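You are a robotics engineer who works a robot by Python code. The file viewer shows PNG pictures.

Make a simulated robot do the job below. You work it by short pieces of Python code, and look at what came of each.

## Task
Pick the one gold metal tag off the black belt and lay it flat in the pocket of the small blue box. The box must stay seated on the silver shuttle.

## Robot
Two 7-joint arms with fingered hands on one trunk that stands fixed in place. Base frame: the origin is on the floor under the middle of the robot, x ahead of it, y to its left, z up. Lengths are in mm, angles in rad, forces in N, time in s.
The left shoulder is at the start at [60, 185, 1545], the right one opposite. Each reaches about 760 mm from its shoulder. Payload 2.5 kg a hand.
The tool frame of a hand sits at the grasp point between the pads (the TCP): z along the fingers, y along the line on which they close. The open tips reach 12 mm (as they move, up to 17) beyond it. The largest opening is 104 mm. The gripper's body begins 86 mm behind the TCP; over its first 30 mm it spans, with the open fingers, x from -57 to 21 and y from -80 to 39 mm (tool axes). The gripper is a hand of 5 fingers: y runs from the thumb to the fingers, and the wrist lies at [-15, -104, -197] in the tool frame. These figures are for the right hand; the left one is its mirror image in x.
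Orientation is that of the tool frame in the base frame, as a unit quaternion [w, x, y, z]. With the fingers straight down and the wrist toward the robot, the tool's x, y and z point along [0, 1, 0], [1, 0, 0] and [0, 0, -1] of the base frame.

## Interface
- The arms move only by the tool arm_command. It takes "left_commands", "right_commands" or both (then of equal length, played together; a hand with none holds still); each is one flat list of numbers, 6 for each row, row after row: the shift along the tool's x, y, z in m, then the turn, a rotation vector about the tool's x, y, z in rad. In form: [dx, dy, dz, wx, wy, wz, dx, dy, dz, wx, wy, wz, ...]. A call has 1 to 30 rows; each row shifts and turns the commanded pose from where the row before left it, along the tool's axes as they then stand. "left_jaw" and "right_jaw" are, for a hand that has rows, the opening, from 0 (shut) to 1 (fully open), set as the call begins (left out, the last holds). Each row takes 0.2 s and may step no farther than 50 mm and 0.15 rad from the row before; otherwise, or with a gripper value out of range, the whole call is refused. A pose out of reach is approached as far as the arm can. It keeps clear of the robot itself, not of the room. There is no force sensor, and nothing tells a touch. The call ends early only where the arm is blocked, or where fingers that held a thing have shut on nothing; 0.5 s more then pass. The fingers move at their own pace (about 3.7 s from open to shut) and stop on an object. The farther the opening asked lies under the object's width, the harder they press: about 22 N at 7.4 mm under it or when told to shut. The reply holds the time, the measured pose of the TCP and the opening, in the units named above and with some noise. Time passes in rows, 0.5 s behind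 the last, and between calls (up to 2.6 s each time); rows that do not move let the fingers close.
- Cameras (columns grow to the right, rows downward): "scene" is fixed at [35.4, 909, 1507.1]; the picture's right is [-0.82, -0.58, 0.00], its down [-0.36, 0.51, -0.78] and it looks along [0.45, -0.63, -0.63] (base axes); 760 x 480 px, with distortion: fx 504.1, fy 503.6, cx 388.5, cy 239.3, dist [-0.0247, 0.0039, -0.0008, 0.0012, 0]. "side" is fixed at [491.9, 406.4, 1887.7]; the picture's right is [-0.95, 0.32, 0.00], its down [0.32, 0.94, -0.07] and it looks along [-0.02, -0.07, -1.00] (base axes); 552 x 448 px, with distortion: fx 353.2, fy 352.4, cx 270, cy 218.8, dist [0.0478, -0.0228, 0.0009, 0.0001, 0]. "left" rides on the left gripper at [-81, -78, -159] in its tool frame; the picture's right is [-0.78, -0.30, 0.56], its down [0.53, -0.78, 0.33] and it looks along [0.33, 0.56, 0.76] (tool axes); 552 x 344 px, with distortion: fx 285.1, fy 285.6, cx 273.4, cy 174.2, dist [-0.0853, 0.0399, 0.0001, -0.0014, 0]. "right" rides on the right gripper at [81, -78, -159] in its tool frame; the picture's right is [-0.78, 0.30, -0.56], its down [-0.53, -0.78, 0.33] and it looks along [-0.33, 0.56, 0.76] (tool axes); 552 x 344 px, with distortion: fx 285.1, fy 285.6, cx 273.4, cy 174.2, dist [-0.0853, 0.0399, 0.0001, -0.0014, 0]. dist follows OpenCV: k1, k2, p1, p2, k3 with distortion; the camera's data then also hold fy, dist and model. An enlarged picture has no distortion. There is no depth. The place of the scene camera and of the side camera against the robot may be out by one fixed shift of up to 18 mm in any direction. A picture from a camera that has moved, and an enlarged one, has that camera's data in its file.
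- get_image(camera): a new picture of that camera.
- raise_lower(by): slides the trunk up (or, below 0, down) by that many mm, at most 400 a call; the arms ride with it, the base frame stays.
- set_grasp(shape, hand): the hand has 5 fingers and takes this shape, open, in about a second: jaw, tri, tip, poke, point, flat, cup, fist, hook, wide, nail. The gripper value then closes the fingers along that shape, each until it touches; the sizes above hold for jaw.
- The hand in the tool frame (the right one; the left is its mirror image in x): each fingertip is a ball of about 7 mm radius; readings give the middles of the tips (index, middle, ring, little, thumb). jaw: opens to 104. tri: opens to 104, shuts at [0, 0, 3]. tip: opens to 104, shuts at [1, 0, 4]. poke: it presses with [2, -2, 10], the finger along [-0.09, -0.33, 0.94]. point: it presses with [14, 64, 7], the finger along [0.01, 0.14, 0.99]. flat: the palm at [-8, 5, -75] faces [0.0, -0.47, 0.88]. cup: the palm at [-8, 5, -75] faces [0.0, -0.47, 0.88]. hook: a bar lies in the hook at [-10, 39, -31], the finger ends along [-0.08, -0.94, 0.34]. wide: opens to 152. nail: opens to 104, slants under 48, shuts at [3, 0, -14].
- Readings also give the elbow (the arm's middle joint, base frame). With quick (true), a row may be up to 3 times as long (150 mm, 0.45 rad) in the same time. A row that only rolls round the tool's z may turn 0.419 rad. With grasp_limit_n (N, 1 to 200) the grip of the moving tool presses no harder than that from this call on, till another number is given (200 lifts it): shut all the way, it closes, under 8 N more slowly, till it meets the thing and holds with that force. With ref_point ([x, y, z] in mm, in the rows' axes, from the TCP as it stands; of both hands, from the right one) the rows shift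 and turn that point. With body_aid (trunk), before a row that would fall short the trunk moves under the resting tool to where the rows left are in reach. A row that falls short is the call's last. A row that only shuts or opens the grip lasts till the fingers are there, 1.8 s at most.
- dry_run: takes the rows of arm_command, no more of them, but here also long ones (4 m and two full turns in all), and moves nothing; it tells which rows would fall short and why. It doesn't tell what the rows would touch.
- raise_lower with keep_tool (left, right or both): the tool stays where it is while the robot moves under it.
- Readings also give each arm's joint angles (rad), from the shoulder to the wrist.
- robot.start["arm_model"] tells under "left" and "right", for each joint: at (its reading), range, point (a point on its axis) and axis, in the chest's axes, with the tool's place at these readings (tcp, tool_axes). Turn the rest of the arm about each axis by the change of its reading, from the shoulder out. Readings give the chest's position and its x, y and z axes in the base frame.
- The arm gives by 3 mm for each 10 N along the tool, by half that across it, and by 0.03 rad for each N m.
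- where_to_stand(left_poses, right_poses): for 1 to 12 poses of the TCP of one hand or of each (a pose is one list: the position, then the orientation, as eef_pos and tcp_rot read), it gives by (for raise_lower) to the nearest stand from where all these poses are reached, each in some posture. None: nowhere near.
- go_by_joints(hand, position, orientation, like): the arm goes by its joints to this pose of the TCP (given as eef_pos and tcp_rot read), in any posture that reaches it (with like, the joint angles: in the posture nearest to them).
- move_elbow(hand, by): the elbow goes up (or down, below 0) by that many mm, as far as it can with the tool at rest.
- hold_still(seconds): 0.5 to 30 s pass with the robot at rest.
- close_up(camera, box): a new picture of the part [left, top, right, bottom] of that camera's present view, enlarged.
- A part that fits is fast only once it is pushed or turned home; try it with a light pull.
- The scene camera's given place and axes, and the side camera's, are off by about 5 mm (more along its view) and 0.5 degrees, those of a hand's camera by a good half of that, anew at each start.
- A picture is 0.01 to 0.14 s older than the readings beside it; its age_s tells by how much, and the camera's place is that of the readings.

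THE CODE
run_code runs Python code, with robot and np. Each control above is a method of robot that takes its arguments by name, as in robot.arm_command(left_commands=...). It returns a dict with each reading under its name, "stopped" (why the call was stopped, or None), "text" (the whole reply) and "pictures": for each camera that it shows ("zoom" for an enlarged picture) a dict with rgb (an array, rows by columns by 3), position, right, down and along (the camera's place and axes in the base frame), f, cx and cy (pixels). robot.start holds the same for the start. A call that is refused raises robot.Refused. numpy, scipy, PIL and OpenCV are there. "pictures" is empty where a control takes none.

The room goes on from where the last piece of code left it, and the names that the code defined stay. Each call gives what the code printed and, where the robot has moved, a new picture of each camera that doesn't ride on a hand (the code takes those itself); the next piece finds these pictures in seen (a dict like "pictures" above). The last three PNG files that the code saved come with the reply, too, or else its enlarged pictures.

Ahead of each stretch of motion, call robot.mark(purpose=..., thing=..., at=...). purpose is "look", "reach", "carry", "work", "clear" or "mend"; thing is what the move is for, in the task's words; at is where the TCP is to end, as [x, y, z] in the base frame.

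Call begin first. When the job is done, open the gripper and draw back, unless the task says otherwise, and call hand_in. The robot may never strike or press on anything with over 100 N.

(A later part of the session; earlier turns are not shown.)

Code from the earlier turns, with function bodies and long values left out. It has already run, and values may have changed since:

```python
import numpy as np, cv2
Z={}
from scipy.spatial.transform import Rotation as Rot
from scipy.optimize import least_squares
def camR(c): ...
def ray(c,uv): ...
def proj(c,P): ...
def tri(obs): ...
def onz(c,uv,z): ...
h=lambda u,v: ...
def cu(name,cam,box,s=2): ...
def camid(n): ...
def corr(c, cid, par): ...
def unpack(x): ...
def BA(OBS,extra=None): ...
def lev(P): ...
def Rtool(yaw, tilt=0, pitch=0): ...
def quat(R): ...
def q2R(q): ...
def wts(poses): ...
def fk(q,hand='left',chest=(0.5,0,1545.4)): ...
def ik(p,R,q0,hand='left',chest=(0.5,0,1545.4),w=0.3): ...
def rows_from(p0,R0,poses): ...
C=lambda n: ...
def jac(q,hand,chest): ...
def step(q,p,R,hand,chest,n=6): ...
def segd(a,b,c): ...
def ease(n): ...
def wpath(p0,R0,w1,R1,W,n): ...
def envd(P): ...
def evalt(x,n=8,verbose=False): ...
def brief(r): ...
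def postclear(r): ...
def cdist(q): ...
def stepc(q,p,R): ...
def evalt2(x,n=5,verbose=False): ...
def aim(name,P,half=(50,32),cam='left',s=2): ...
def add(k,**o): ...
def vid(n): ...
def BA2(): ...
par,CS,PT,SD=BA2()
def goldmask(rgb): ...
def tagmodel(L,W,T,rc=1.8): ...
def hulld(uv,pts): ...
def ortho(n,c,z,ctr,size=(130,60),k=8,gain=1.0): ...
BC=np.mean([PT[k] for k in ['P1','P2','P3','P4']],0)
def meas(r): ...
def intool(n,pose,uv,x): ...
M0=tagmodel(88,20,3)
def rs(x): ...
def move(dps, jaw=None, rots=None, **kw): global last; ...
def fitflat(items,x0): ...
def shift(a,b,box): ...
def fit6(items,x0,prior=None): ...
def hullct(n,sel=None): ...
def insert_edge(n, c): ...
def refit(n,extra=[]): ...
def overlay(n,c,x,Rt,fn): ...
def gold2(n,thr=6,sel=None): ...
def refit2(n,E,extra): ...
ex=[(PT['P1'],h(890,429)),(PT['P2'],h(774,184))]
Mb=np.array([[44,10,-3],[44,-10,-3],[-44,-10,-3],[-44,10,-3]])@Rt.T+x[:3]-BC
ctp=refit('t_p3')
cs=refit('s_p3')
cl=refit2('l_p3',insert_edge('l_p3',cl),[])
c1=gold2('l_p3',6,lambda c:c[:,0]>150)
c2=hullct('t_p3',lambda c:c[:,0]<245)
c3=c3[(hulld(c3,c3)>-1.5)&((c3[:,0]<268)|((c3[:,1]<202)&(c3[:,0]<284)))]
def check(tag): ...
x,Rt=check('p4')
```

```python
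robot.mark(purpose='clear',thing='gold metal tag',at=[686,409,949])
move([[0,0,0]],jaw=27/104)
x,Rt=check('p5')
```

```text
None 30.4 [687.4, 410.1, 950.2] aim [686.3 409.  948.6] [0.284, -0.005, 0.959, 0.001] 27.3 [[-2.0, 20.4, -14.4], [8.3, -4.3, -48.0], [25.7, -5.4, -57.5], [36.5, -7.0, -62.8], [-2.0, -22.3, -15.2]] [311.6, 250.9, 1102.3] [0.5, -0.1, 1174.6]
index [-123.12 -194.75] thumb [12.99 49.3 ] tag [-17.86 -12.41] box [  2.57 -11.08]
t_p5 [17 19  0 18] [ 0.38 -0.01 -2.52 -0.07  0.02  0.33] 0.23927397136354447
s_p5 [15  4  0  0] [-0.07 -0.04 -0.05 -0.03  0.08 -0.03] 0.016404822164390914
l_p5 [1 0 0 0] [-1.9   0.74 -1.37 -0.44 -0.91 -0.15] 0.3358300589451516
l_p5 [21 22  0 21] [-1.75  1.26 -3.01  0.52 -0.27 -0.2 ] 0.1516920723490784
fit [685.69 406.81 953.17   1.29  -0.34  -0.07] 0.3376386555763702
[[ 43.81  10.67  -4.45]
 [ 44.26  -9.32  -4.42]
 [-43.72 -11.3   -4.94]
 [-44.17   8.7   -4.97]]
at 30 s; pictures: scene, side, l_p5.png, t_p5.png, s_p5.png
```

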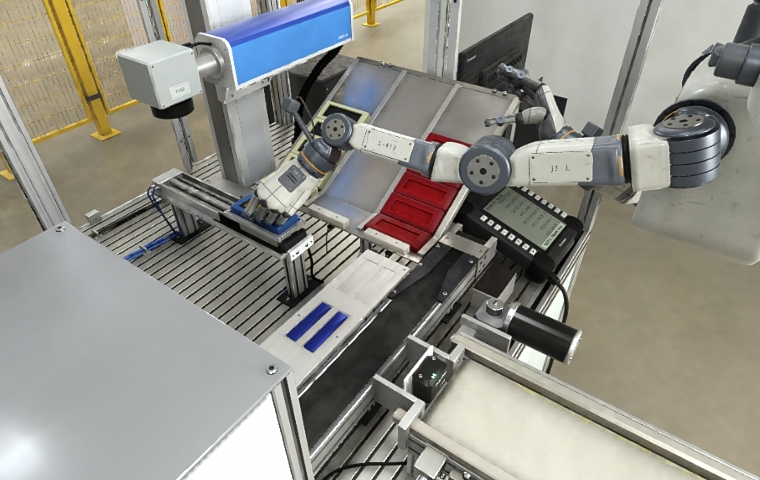

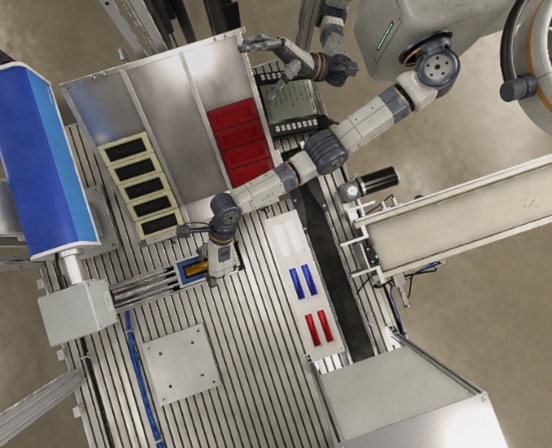

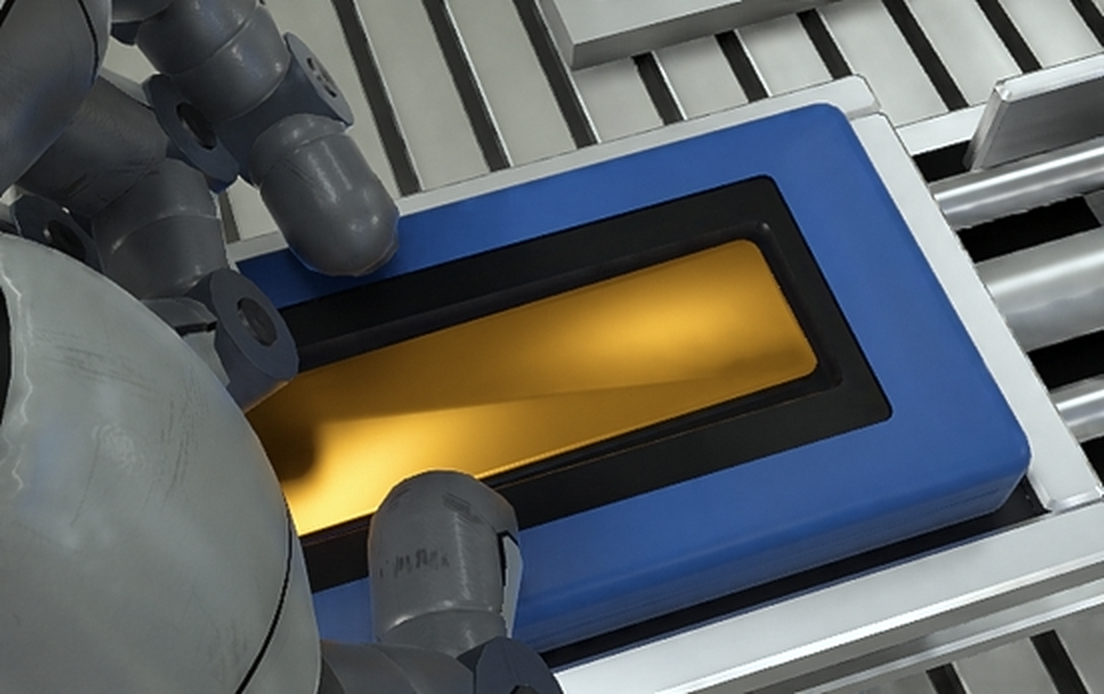

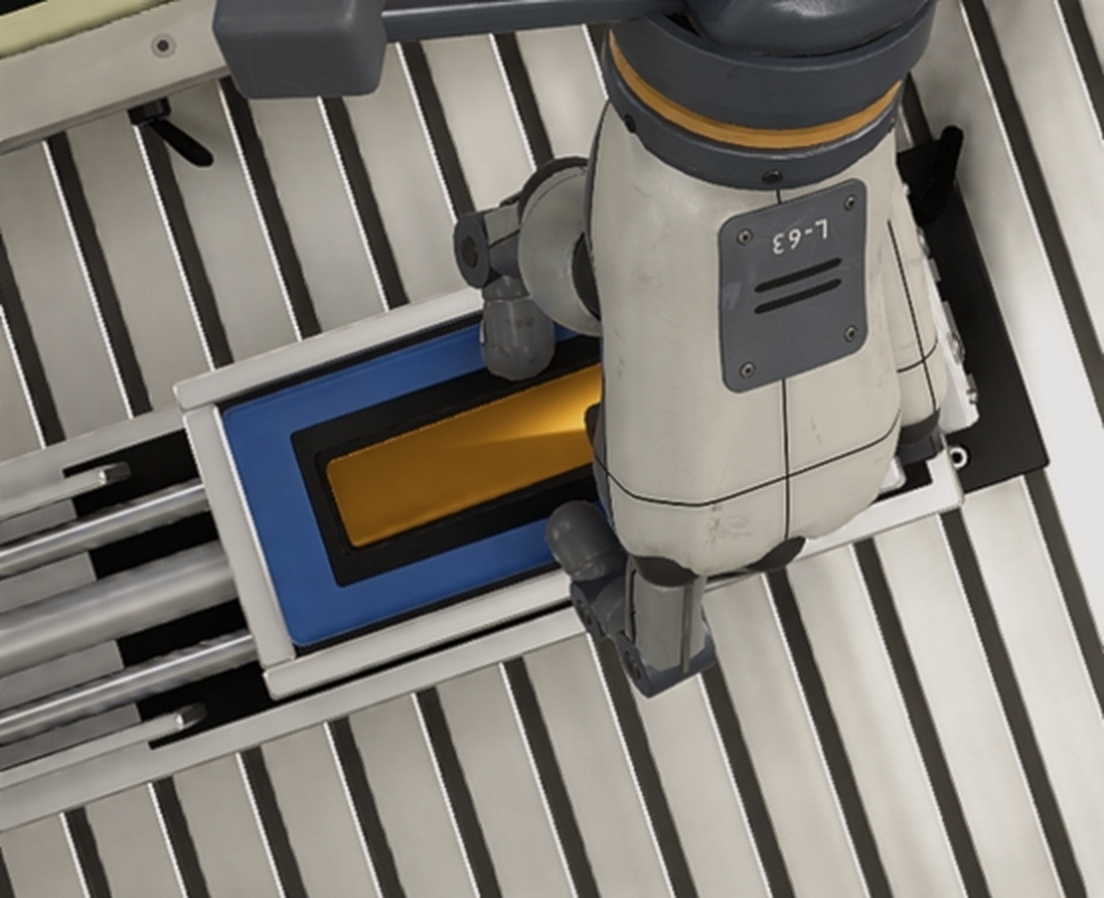

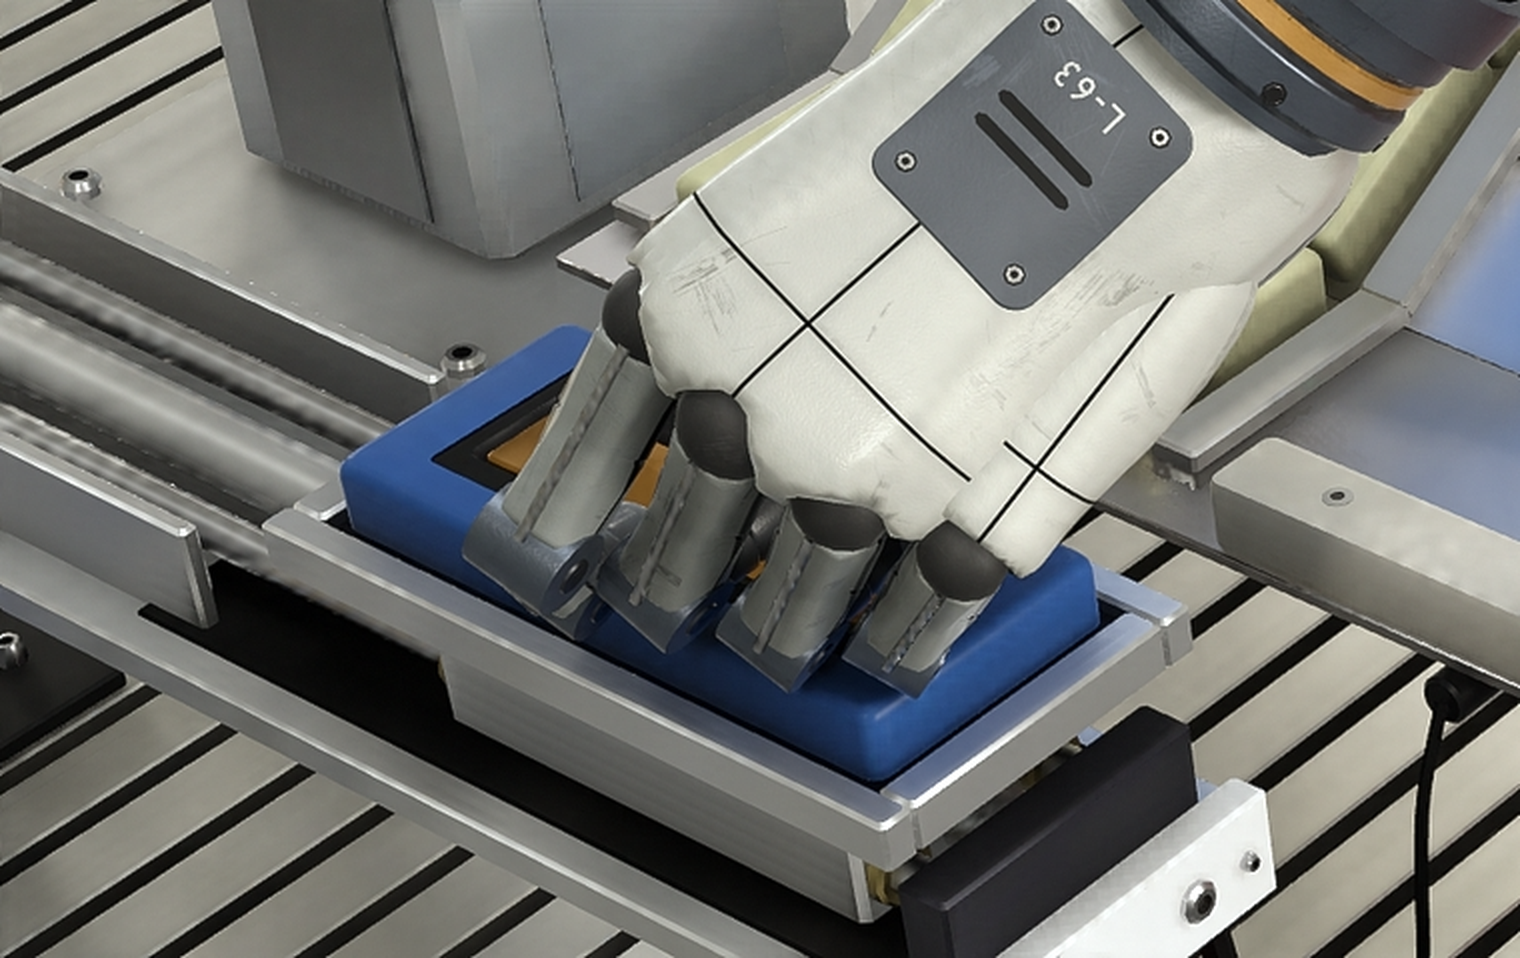

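```python
robot.mark(purpose='clear',thing='gold metal tag',at=[572,455,1090])
move([[0,0,5],[-1,0,10],[-3,1,15]])
w=np.array([.14,.2,.22,.2,.15,.09]);wz=np.array([.22,.24,.22,.16,.11,.05])
move([[-110*a,45*a,110*b] for a,b in zip(w,wz)],rots=[[0,0,-8*a] for a in w],jaw=1.0)
cu('t_end','side',[158,230,250,305]);cu('s_end','scene',[205,175,331,260]);aim('l_end',BC,(65,45));
print('box shift',shift('t_box','t_end',(210,390,300,660)),shift('s_box','s_end',(780,560,1000,700)))
x,Rt=fit6([(refit('t_end'),hullct('t_end')),(refit('l_end'),hullct('l_end'))],[685,407,953,1,0,0]);print(x[:3]-BC)
```

```text
None 31.4 [681.7, 411.8, 979.4] aim [683.4 411.1 980.2] [0.284, -0.004, 0.959, 0.001] 27.3 [[-2.0, 20.4, -14.4], [8.3, -4.3, -48.0], [25.3, -6.8, -55.5], [36.2, -8.5, -61.9], [-2.0, -22.3, -15.2]] [308.9, 256.1, 1100.8] [0.5, -0.1, 1174.6]
None 33.1 [572.2, 454.5, 1090.0] aim [ 571.7  456.8 1089.4] [0.285, 0.064, 0.956, -0.019] 98.1 [[-0.3, 54.0, 3.7], [8.3, -4.3, -48.0], [25.3, -6.8, -55.5], [36.2, -8.5, -61.9], [-0.5, -60.2, 2.4]] [262.1, 321.2, 1059.0] [0.5, -0.1, 1174.4]
box shift [-0.02  0.17] [-0.56 -0.29]
t_end [20 40 20 40] [ 0.39 -0.04 -3.02 -0.1  -0.13  0.14] 0.1622766788279894
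l_end [20 40 20 40] [-1.43 -0.26 -3.27  0.3   4.08  0.08] 0.23169092526754181
fit [686.43 406.9  953.76   1.29   2.08   3.46] 0.5745011929336714
[ 0.78 -0.22 -1.1 ]
at 33 s; pictures: scene, side, t_end.png, s_end.png, l_end.png
```

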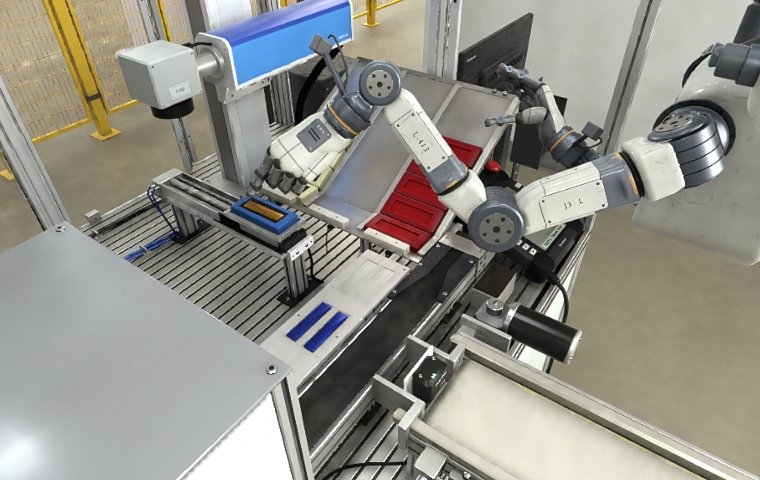

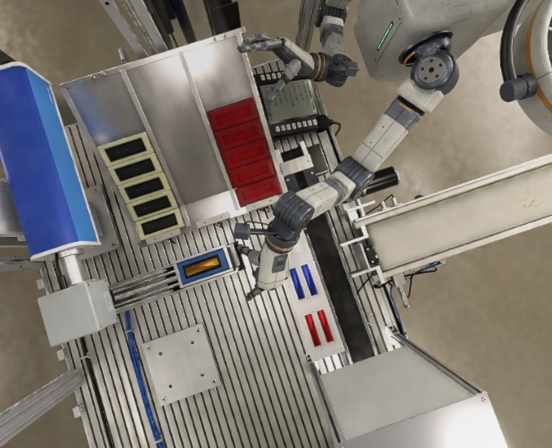

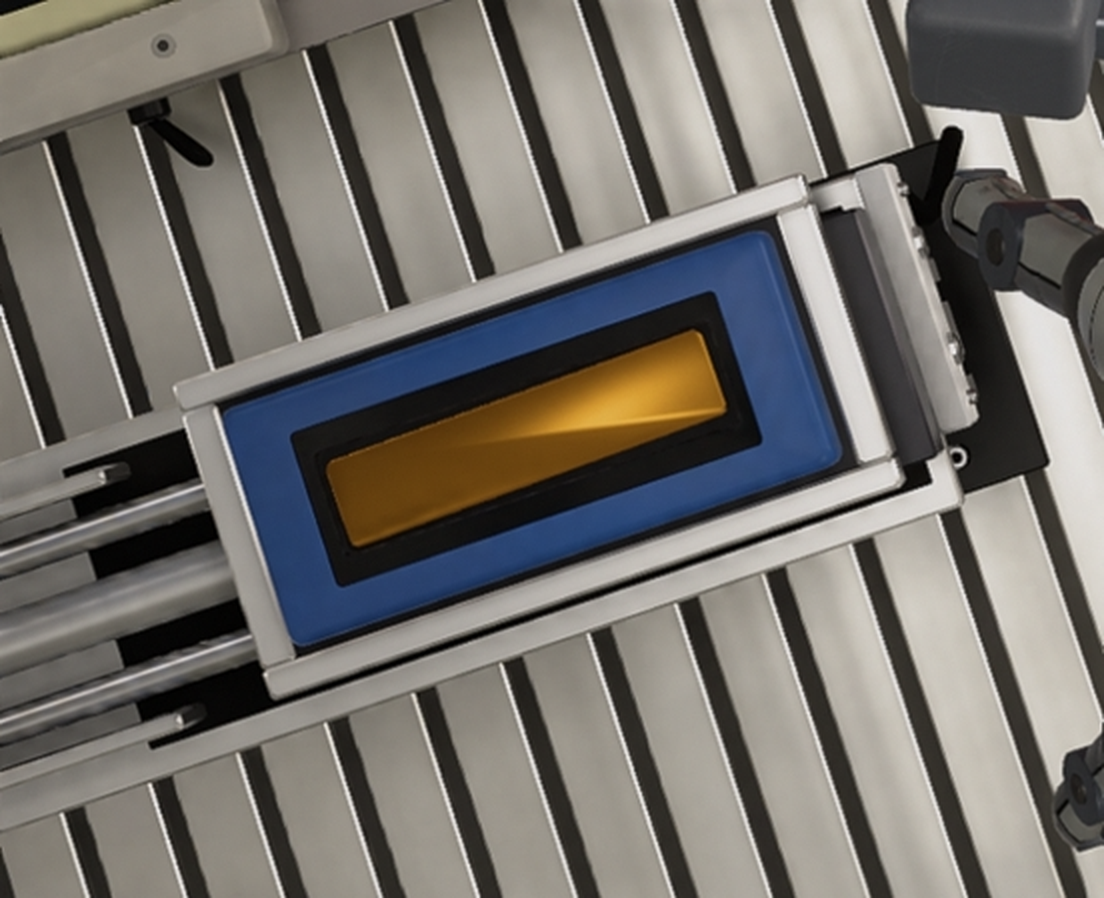

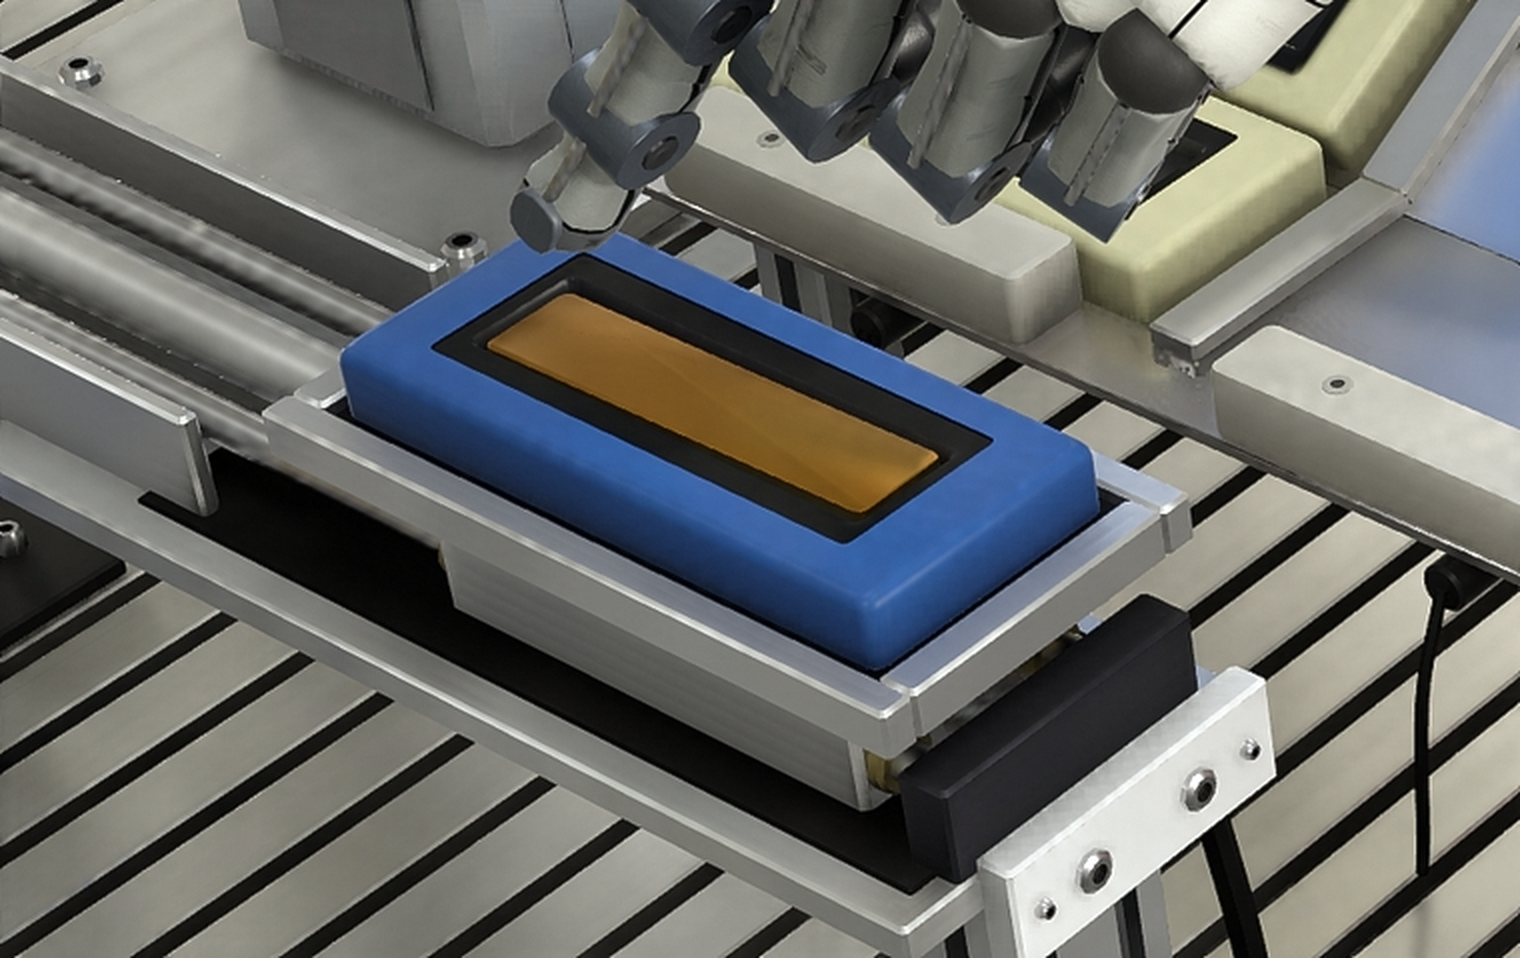

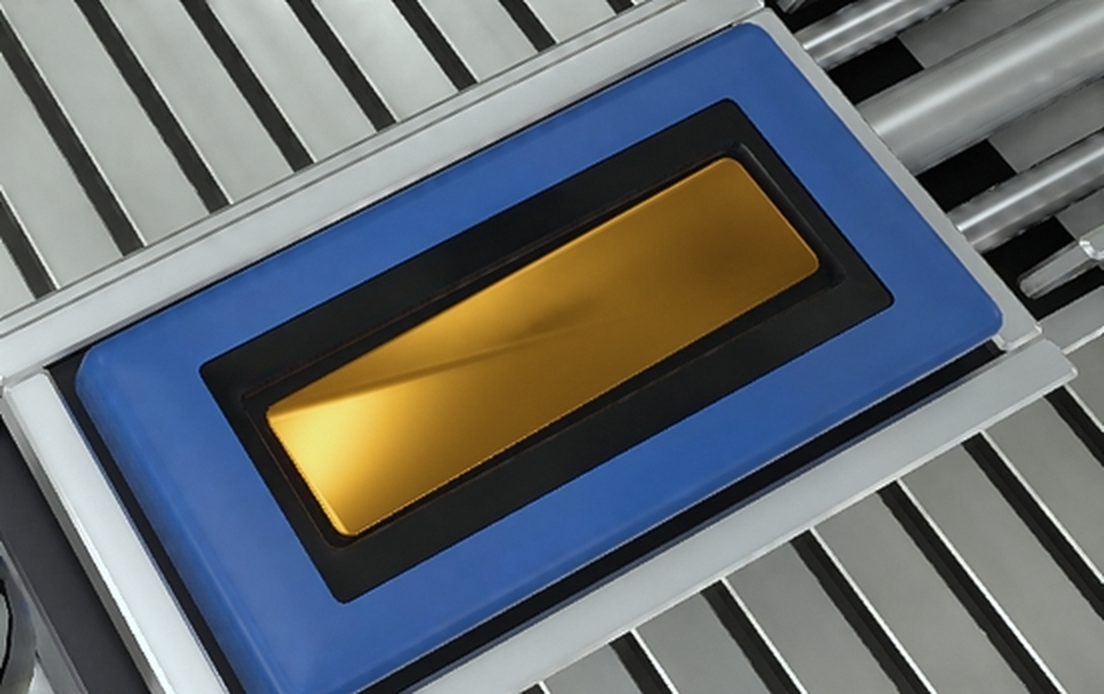

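```python
Mfull=M0;M0=tagmodel(88,20,0.8)
items=[(refit(n),hullct(n)) for n in ['t_end','l_end']]
c3=goldmask(Z['s_end']['rgb'][135:270,235:480])+[235,135];items.append((refit('s_end'),c3))
x,Rt=fit6(items,[685,407,953,1,0,0]);M0=Mfull
print('top corners rel. rim centre\n',np.array([[44,10,0],[44,-10,0],[-44,-10,0],[-44,10,0]])@Rt.T+x[:3]-BC)
```

```text
t_end [20 40 20 40] [ 0.39 -0.04 -3.02 -0.1  -0.13  0.14] 0.1622766788279894
l_end [20 40 20 40] [-1.43 -0.26 -3.27  0.3   4.08  0.08] 0.23169092526754181
s_end [17 40  5 40] [ 1.67 -0.81 -0.39 -0.3   0.6  -1.4 ] 0.11007303772493668
fit [686.02 406.94 953.52   1.07   0.38   0.61] 0.38375658817730596
top corners rel. rim centre
 [[ 44.16  10.64  -1.52]
 [ 44.54  -9.36  -1.74]
 [-43.45 -11.    -1.16]
 [-43.82   9.    -0.95]]
at 33 s; pictures: none, as the robot has not moved
```

Request:
hand_in()

```text
Handed in.
```

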